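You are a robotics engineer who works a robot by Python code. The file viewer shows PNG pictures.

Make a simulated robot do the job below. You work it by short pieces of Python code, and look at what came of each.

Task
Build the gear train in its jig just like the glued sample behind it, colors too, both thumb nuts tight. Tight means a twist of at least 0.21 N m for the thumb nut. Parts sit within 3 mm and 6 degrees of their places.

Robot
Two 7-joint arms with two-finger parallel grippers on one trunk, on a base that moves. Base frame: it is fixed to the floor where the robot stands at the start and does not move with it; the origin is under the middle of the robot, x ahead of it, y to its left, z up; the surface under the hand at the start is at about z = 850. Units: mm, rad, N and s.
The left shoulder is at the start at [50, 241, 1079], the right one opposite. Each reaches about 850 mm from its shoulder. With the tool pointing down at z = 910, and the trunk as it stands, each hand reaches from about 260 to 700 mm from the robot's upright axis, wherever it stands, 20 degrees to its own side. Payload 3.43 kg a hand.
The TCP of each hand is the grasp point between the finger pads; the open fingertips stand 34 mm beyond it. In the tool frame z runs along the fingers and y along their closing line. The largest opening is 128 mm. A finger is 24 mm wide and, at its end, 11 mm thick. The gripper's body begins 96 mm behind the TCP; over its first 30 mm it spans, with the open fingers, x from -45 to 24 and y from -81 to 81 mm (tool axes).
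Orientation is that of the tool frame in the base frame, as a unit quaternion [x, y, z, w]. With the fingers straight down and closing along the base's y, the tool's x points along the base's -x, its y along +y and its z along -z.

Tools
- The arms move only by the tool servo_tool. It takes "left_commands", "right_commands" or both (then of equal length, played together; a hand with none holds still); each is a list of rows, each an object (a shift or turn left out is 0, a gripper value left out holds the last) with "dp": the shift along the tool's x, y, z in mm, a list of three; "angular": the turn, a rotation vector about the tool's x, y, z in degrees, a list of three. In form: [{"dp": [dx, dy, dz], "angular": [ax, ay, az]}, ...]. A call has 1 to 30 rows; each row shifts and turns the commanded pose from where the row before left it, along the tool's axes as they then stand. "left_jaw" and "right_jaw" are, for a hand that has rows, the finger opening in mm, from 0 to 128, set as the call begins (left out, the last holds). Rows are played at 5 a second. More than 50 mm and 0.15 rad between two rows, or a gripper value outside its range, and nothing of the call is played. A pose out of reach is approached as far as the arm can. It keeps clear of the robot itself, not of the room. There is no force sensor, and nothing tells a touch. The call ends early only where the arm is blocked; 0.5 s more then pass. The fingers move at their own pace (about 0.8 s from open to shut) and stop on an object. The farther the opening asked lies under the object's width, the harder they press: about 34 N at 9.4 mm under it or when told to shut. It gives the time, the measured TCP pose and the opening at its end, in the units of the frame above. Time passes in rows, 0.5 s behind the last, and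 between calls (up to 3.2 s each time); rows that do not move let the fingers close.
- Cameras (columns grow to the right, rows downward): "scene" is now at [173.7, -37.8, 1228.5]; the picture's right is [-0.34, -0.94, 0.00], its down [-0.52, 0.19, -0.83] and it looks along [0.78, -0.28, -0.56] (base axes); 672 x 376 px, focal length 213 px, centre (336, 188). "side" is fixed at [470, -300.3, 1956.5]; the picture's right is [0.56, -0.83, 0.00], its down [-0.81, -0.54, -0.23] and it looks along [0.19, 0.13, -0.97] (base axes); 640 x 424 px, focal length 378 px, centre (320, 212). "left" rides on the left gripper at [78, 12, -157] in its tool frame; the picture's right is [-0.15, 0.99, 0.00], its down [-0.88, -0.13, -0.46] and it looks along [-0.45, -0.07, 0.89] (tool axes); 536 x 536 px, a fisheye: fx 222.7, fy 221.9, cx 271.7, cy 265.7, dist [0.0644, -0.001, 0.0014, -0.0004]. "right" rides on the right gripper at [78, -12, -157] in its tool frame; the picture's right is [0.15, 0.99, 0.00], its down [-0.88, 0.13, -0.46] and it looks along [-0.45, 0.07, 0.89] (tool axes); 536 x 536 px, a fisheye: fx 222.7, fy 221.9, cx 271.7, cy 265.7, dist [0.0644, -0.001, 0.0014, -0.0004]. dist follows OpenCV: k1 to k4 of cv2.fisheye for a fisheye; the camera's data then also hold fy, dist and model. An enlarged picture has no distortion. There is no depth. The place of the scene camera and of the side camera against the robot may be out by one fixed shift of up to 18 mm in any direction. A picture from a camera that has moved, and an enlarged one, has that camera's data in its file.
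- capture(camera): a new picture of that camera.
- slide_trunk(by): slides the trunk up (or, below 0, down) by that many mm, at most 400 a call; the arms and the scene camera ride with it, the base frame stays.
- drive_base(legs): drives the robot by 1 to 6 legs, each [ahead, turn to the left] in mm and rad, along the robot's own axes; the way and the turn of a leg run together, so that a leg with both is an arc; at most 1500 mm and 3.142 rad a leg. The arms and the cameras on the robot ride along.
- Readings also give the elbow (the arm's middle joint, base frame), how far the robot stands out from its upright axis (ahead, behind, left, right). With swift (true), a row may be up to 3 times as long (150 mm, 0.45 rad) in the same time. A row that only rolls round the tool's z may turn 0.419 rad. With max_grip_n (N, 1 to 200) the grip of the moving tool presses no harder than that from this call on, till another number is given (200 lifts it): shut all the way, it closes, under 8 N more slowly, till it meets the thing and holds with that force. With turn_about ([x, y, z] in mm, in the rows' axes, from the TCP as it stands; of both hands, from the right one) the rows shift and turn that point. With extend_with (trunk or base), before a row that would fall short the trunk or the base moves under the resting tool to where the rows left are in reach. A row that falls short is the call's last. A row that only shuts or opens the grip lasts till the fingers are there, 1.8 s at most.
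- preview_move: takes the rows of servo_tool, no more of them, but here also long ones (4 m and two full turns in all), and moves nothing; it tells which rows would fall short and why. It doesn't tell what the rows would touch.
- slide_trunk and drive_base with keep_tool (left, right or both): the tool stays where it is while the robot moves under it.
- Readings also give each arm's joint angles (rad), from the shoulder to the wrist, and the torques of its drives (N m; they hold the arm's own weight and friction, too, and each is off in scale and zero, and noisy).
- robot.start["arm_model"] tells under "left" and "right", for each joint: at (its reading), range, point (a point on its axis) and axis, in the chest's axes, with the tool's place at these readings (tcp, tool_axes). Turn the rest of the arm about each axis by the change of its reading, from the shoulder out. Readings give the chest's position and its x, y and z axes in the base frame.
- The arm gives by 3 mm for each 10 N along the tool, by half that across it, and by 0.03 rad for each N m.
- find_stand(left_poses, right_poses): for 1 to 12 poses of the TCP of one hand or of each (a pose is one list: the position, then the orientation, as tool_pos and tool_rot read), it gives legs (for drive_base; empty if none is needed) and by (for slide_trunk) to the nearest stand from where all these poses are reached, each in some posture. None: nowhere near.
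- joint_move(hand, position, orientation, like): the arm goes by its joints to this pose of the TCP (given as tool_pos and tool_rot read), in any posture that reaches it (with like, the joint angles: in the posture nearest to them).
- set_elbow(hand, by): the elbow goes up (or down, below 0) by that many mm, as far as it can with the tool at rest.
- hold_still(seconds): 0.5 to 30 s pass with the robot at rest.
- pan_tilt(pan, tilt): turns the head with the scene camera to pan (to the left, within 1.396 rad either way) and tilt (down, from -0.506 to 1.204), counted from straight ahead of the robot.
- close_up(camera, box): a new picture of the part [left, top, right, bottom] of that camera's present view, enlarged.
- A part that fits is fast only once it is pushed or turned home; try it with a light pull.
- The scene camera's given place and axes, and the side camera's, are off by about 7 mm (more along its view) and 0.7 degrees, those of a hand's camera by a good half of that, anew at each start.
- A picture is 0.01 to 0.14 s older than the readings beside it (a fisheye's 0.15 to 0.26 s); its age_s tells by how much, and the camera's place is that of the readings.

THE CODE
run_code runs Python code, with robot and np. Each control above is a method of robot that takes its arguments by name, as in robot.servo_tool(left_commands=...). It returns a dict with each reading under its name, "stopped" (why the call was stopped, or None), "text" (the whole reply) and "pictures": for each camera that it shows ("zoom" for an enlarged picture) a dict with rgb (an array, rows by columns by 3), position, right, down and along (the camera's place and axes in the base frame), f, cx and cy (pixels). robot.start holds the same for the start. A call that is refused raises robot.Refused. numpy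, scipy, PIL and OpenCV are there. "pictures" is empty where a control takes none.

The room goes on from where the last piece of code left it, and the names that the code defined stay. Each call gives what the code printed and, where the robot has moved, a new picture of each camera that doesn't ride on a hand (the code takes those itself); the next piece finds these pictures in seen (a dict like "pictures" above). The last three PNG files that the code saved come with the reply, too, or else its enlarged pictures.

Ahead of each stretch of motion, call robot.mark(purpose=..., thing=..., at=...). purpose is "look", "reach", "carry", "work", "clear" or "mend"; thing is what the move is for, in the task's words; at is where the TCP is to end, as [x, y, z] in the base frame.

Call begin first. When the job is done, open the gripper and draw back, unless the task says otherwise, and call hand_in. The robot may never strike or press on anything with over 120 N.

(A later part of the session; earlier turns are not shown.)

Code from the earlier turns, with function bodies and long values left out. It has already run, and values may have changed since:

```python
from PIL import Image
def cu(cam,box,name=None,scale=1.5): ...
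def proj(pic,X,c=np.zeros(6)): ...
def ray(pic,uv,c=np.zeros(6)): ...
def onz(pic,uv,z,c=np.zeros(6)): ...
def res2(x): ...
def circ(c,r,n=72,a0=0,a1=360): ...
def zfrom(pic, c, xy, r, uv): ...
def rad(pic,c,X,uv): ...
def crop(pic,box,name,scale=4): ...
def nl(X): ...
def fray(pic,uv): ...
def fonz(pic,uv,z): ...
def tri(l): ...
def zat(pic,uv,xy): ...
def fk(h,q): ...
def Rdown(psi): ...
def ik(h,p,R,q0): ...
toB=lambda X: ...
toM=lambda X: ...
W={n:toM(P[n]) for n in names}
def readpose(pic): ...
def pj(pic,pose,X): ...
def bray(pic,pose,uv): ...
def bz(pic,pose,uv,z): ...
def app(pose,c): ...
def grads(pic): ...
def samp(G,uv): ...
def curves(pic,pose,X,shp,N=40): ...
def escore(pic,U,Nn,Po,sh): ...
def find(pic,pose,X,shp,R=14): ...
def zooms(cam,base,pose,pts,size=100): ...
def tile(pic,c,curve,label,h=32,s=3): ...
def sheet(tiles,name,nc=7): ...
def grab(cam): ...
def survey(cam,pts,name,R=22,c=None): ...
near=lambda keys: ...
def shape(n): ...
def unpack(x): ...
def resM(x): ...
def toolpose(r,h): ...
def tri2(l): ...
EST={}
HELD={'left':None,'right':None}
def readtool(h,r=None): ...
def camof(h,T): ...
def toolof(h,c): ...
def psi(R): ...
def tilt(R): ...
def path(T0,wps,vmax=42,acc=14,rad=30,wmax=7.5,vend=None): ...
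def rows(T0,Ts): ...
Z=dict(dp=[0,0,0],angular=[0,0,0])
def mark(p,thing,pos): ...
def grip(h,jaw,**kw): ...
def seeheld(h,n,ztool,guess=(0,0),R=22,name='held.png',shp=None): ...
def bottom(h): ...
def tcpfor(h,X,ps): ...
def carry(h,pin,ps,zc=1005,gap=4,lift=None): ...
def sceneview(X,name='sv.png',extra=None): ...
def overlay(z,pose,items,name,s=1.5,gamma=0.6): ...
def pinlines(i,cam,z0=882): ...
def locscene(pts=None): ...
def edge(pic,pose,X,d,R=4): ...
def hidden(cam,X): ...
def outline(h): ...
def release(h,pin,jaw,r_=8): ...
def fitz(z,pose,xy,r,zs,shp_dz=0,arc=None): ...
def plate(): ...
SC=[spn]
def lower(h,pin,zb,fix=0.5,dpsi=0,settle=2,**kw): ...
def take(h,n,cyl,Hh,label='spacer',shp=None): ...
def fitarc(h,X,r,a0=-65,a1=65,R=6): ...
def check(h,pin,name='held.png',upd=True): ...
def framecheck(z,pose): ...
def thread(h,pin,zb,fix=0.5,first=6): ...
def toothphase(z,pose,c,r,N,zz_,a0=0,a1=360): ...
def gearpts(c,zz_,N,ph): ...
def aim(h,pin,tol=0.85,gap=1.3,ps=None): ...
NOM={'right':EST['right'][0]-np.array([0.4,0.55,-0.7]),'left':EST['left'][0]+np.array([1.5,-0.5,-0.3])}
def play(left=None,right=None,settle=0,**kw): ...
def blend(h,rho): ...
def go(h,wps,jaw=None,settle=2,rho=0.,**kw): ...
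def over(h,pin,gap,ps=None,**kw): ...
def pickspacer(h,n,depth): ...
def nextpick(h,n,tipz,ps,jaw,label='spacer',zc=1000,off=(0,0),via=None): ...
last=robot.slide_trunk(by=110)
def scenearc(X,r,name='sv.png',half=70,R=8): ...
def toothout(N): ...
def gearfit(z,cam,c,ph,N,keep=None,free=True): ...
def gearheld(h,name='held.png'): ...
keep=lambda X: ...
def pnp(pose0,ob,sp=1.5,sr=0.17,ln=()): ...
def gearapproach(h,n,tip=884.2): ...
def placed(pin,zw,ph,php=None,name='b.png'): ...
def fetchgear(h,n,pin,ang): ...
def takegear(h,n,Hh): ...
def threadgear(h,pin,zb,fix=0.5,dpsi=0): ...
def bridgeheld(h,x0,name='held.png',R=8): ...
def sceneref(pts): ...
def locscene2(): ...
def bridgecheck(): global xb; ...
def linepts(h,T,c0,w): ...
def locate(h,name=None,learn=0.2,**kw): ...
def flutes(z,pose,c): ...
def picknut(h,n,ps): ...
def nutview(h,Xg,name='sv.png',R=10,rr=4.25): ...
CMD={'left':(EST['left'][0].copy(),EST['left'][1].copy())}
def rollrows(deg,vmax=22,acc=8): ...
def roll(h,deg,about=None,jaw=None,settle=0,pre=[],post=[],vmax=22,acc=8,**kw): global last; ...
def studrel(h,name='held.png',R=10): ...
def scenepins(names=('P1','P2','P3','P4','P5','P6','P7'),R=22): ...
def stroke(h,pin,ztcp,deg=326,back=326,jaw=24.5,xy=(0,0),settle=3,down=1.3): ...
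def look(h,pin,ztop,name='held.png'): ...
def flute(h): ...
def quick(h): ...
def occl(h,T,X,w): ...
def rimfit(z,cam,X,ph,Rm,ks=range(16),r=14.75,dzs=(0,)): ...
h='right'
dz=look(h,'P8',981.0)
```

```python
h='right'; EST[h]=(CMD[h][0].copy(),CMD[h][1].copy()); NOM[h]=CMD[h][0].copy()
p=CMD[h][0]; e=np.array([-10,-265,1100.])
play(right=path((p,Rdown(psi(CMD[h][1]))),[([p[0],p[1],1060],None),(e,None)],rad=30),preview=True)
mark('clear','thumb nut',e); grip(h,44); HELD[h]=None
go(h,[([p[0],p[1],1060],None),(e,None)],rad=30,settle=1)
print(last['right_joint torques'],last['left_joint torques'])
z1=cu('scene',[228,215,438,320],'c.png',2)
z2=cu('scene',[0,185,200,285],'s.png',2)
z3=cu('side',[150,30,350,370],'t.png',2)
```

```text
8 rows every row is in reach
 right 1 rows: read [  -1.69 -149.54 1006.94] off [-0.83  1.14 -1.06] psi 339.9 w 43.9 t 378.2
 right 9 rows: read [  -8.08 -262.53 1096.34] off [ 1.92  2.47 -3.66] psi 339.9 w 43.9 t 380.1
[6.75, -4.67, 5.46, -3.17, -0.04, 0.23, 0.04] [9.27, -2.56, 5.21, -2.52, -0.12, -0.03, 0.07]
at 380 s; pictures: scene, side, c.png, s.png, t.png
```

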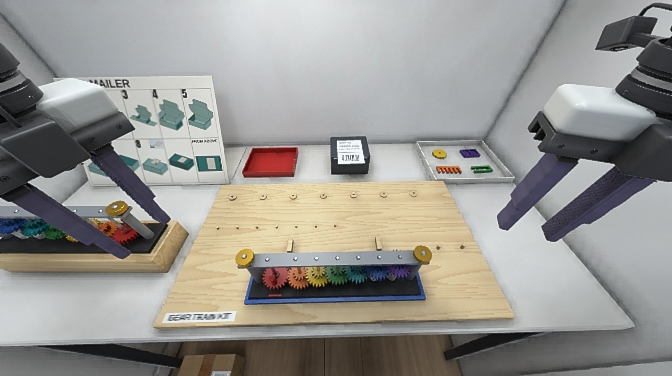

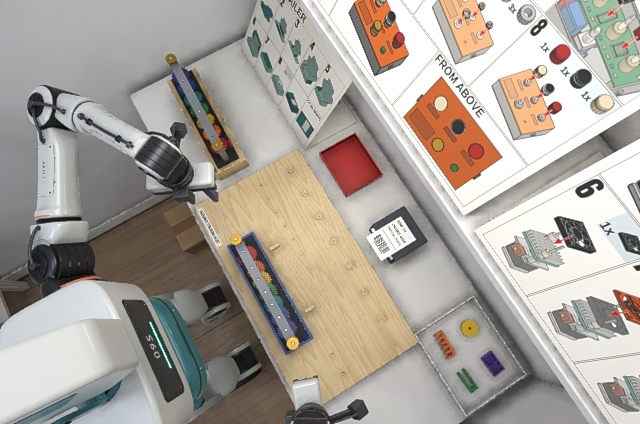

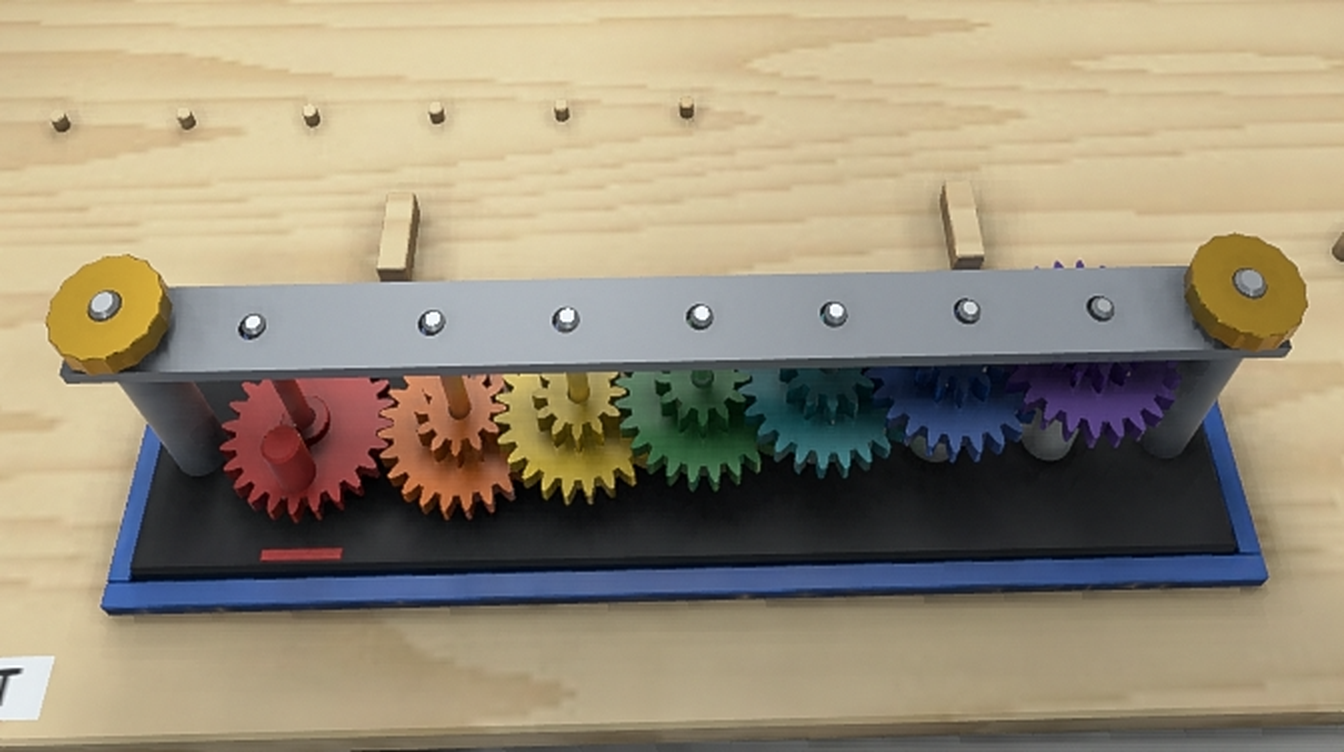

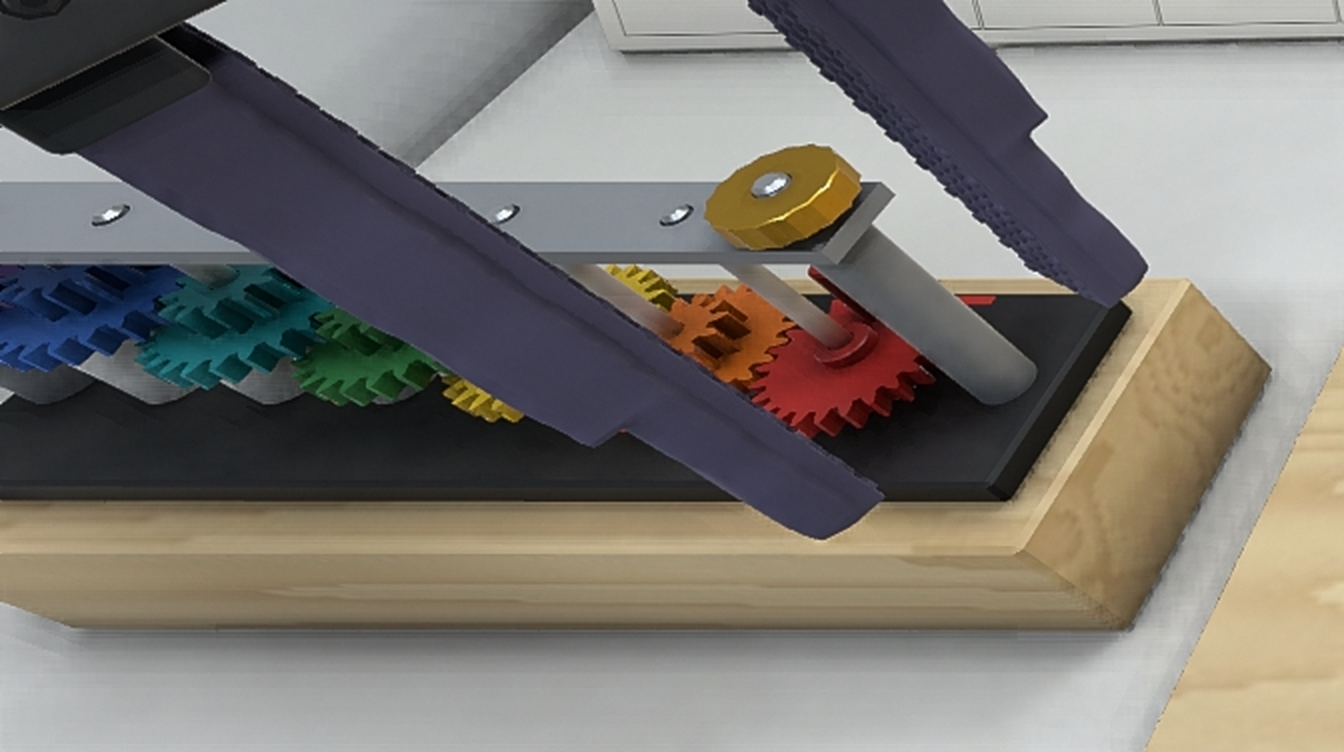

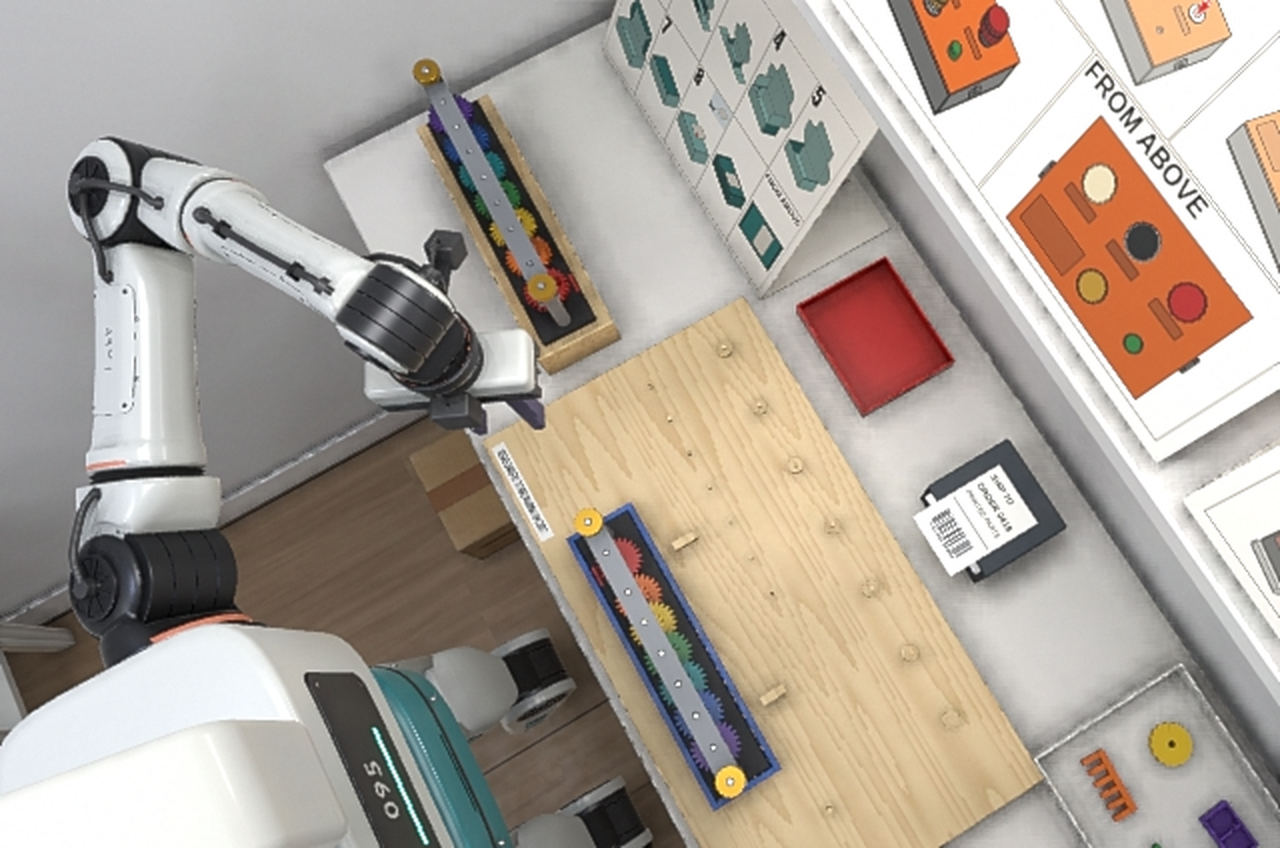

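```python
locscene2(); ims=[]
for pin,exp in(('P0',(65.2-5.5)%22.5),('P8',(340.41-6.2)%22.5)):
    zA,_=sceneview(W[pin],None); b=(0,)
    for p_ in np.arange(0,22.5,0.5):
        U,Nn=rimfit(zA,SC[0],np.r_[W[pin][:2],981],p_,np.eye(3),r=14.65); g=np.arange(-3,3.1,.5); sh=np.stack(np.meshgrid(g,g),-1).reshape(-1,2); s=escore(zA,U,Nn,np.zeros(len(U)),sh)
        if s.max()>b[0]: b=(s.max(),p_,sh[s.argmax()])
    print(pin,'score %.1f flute angle now %.1f, when tightened %.1f, rim off its seat by px'%(b[0],b[1],exp),b[2],'(about 3.5 px per mm)'); ims.append(zA['rgb'][60:320,200:480])
Image.fromarray(np.hstack(ims)).resize((1120,520)).save('n.png')
obs=scenepins(R=10)
```

```text
head moved [-0.03 -0.08  0.69] lines 83 px 0.10
P0 score 4.4 flute angle now 15.0, when tightened 14.7, rim off its seat by px [ 0.  -0.5] (about 3.5 px per mm)
P8 score 3.9 flute angle now 19.5, when tightened 19.2, rim off its seat by px [-2.   0.5] (about 3.5 px per mm)
P1 score 5.3 px [-0.88 -0.26] at z=970 [0.08 0.27]
P2 score 5.3 px [-0.76 -0.01] at z=970 [0.01 0.22]
P3 score 5.1 px [-1.02 -0.14] at z=970 [0.05 0.29]
P4 score 5.4 px [-1.02  0.17] at z=970 [-0.04  0.29]
P5 score 5.4 px [-1.39 -0.01] at z=970 [0.01 0.4 ]
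P6 score 4.8 px [-1.51  0.24] at z=970 [-0.06  0.45]
P7 score 4.4 px [-1.7   0.24] at z=970 [-0.06  0.5 ]
at 380 s; pictures: n.png
```

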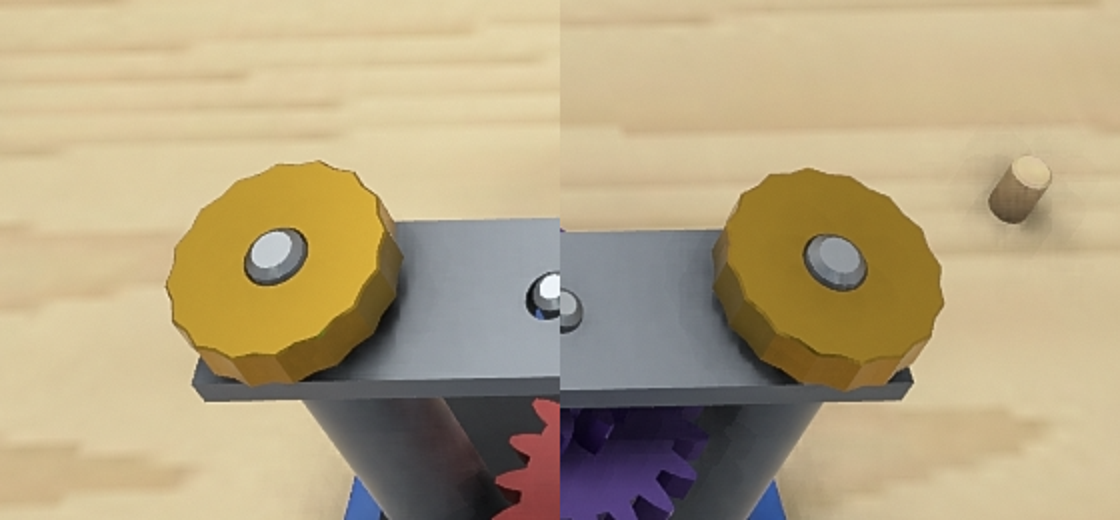

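Request:
hand_in()

```text
Handed in.
```

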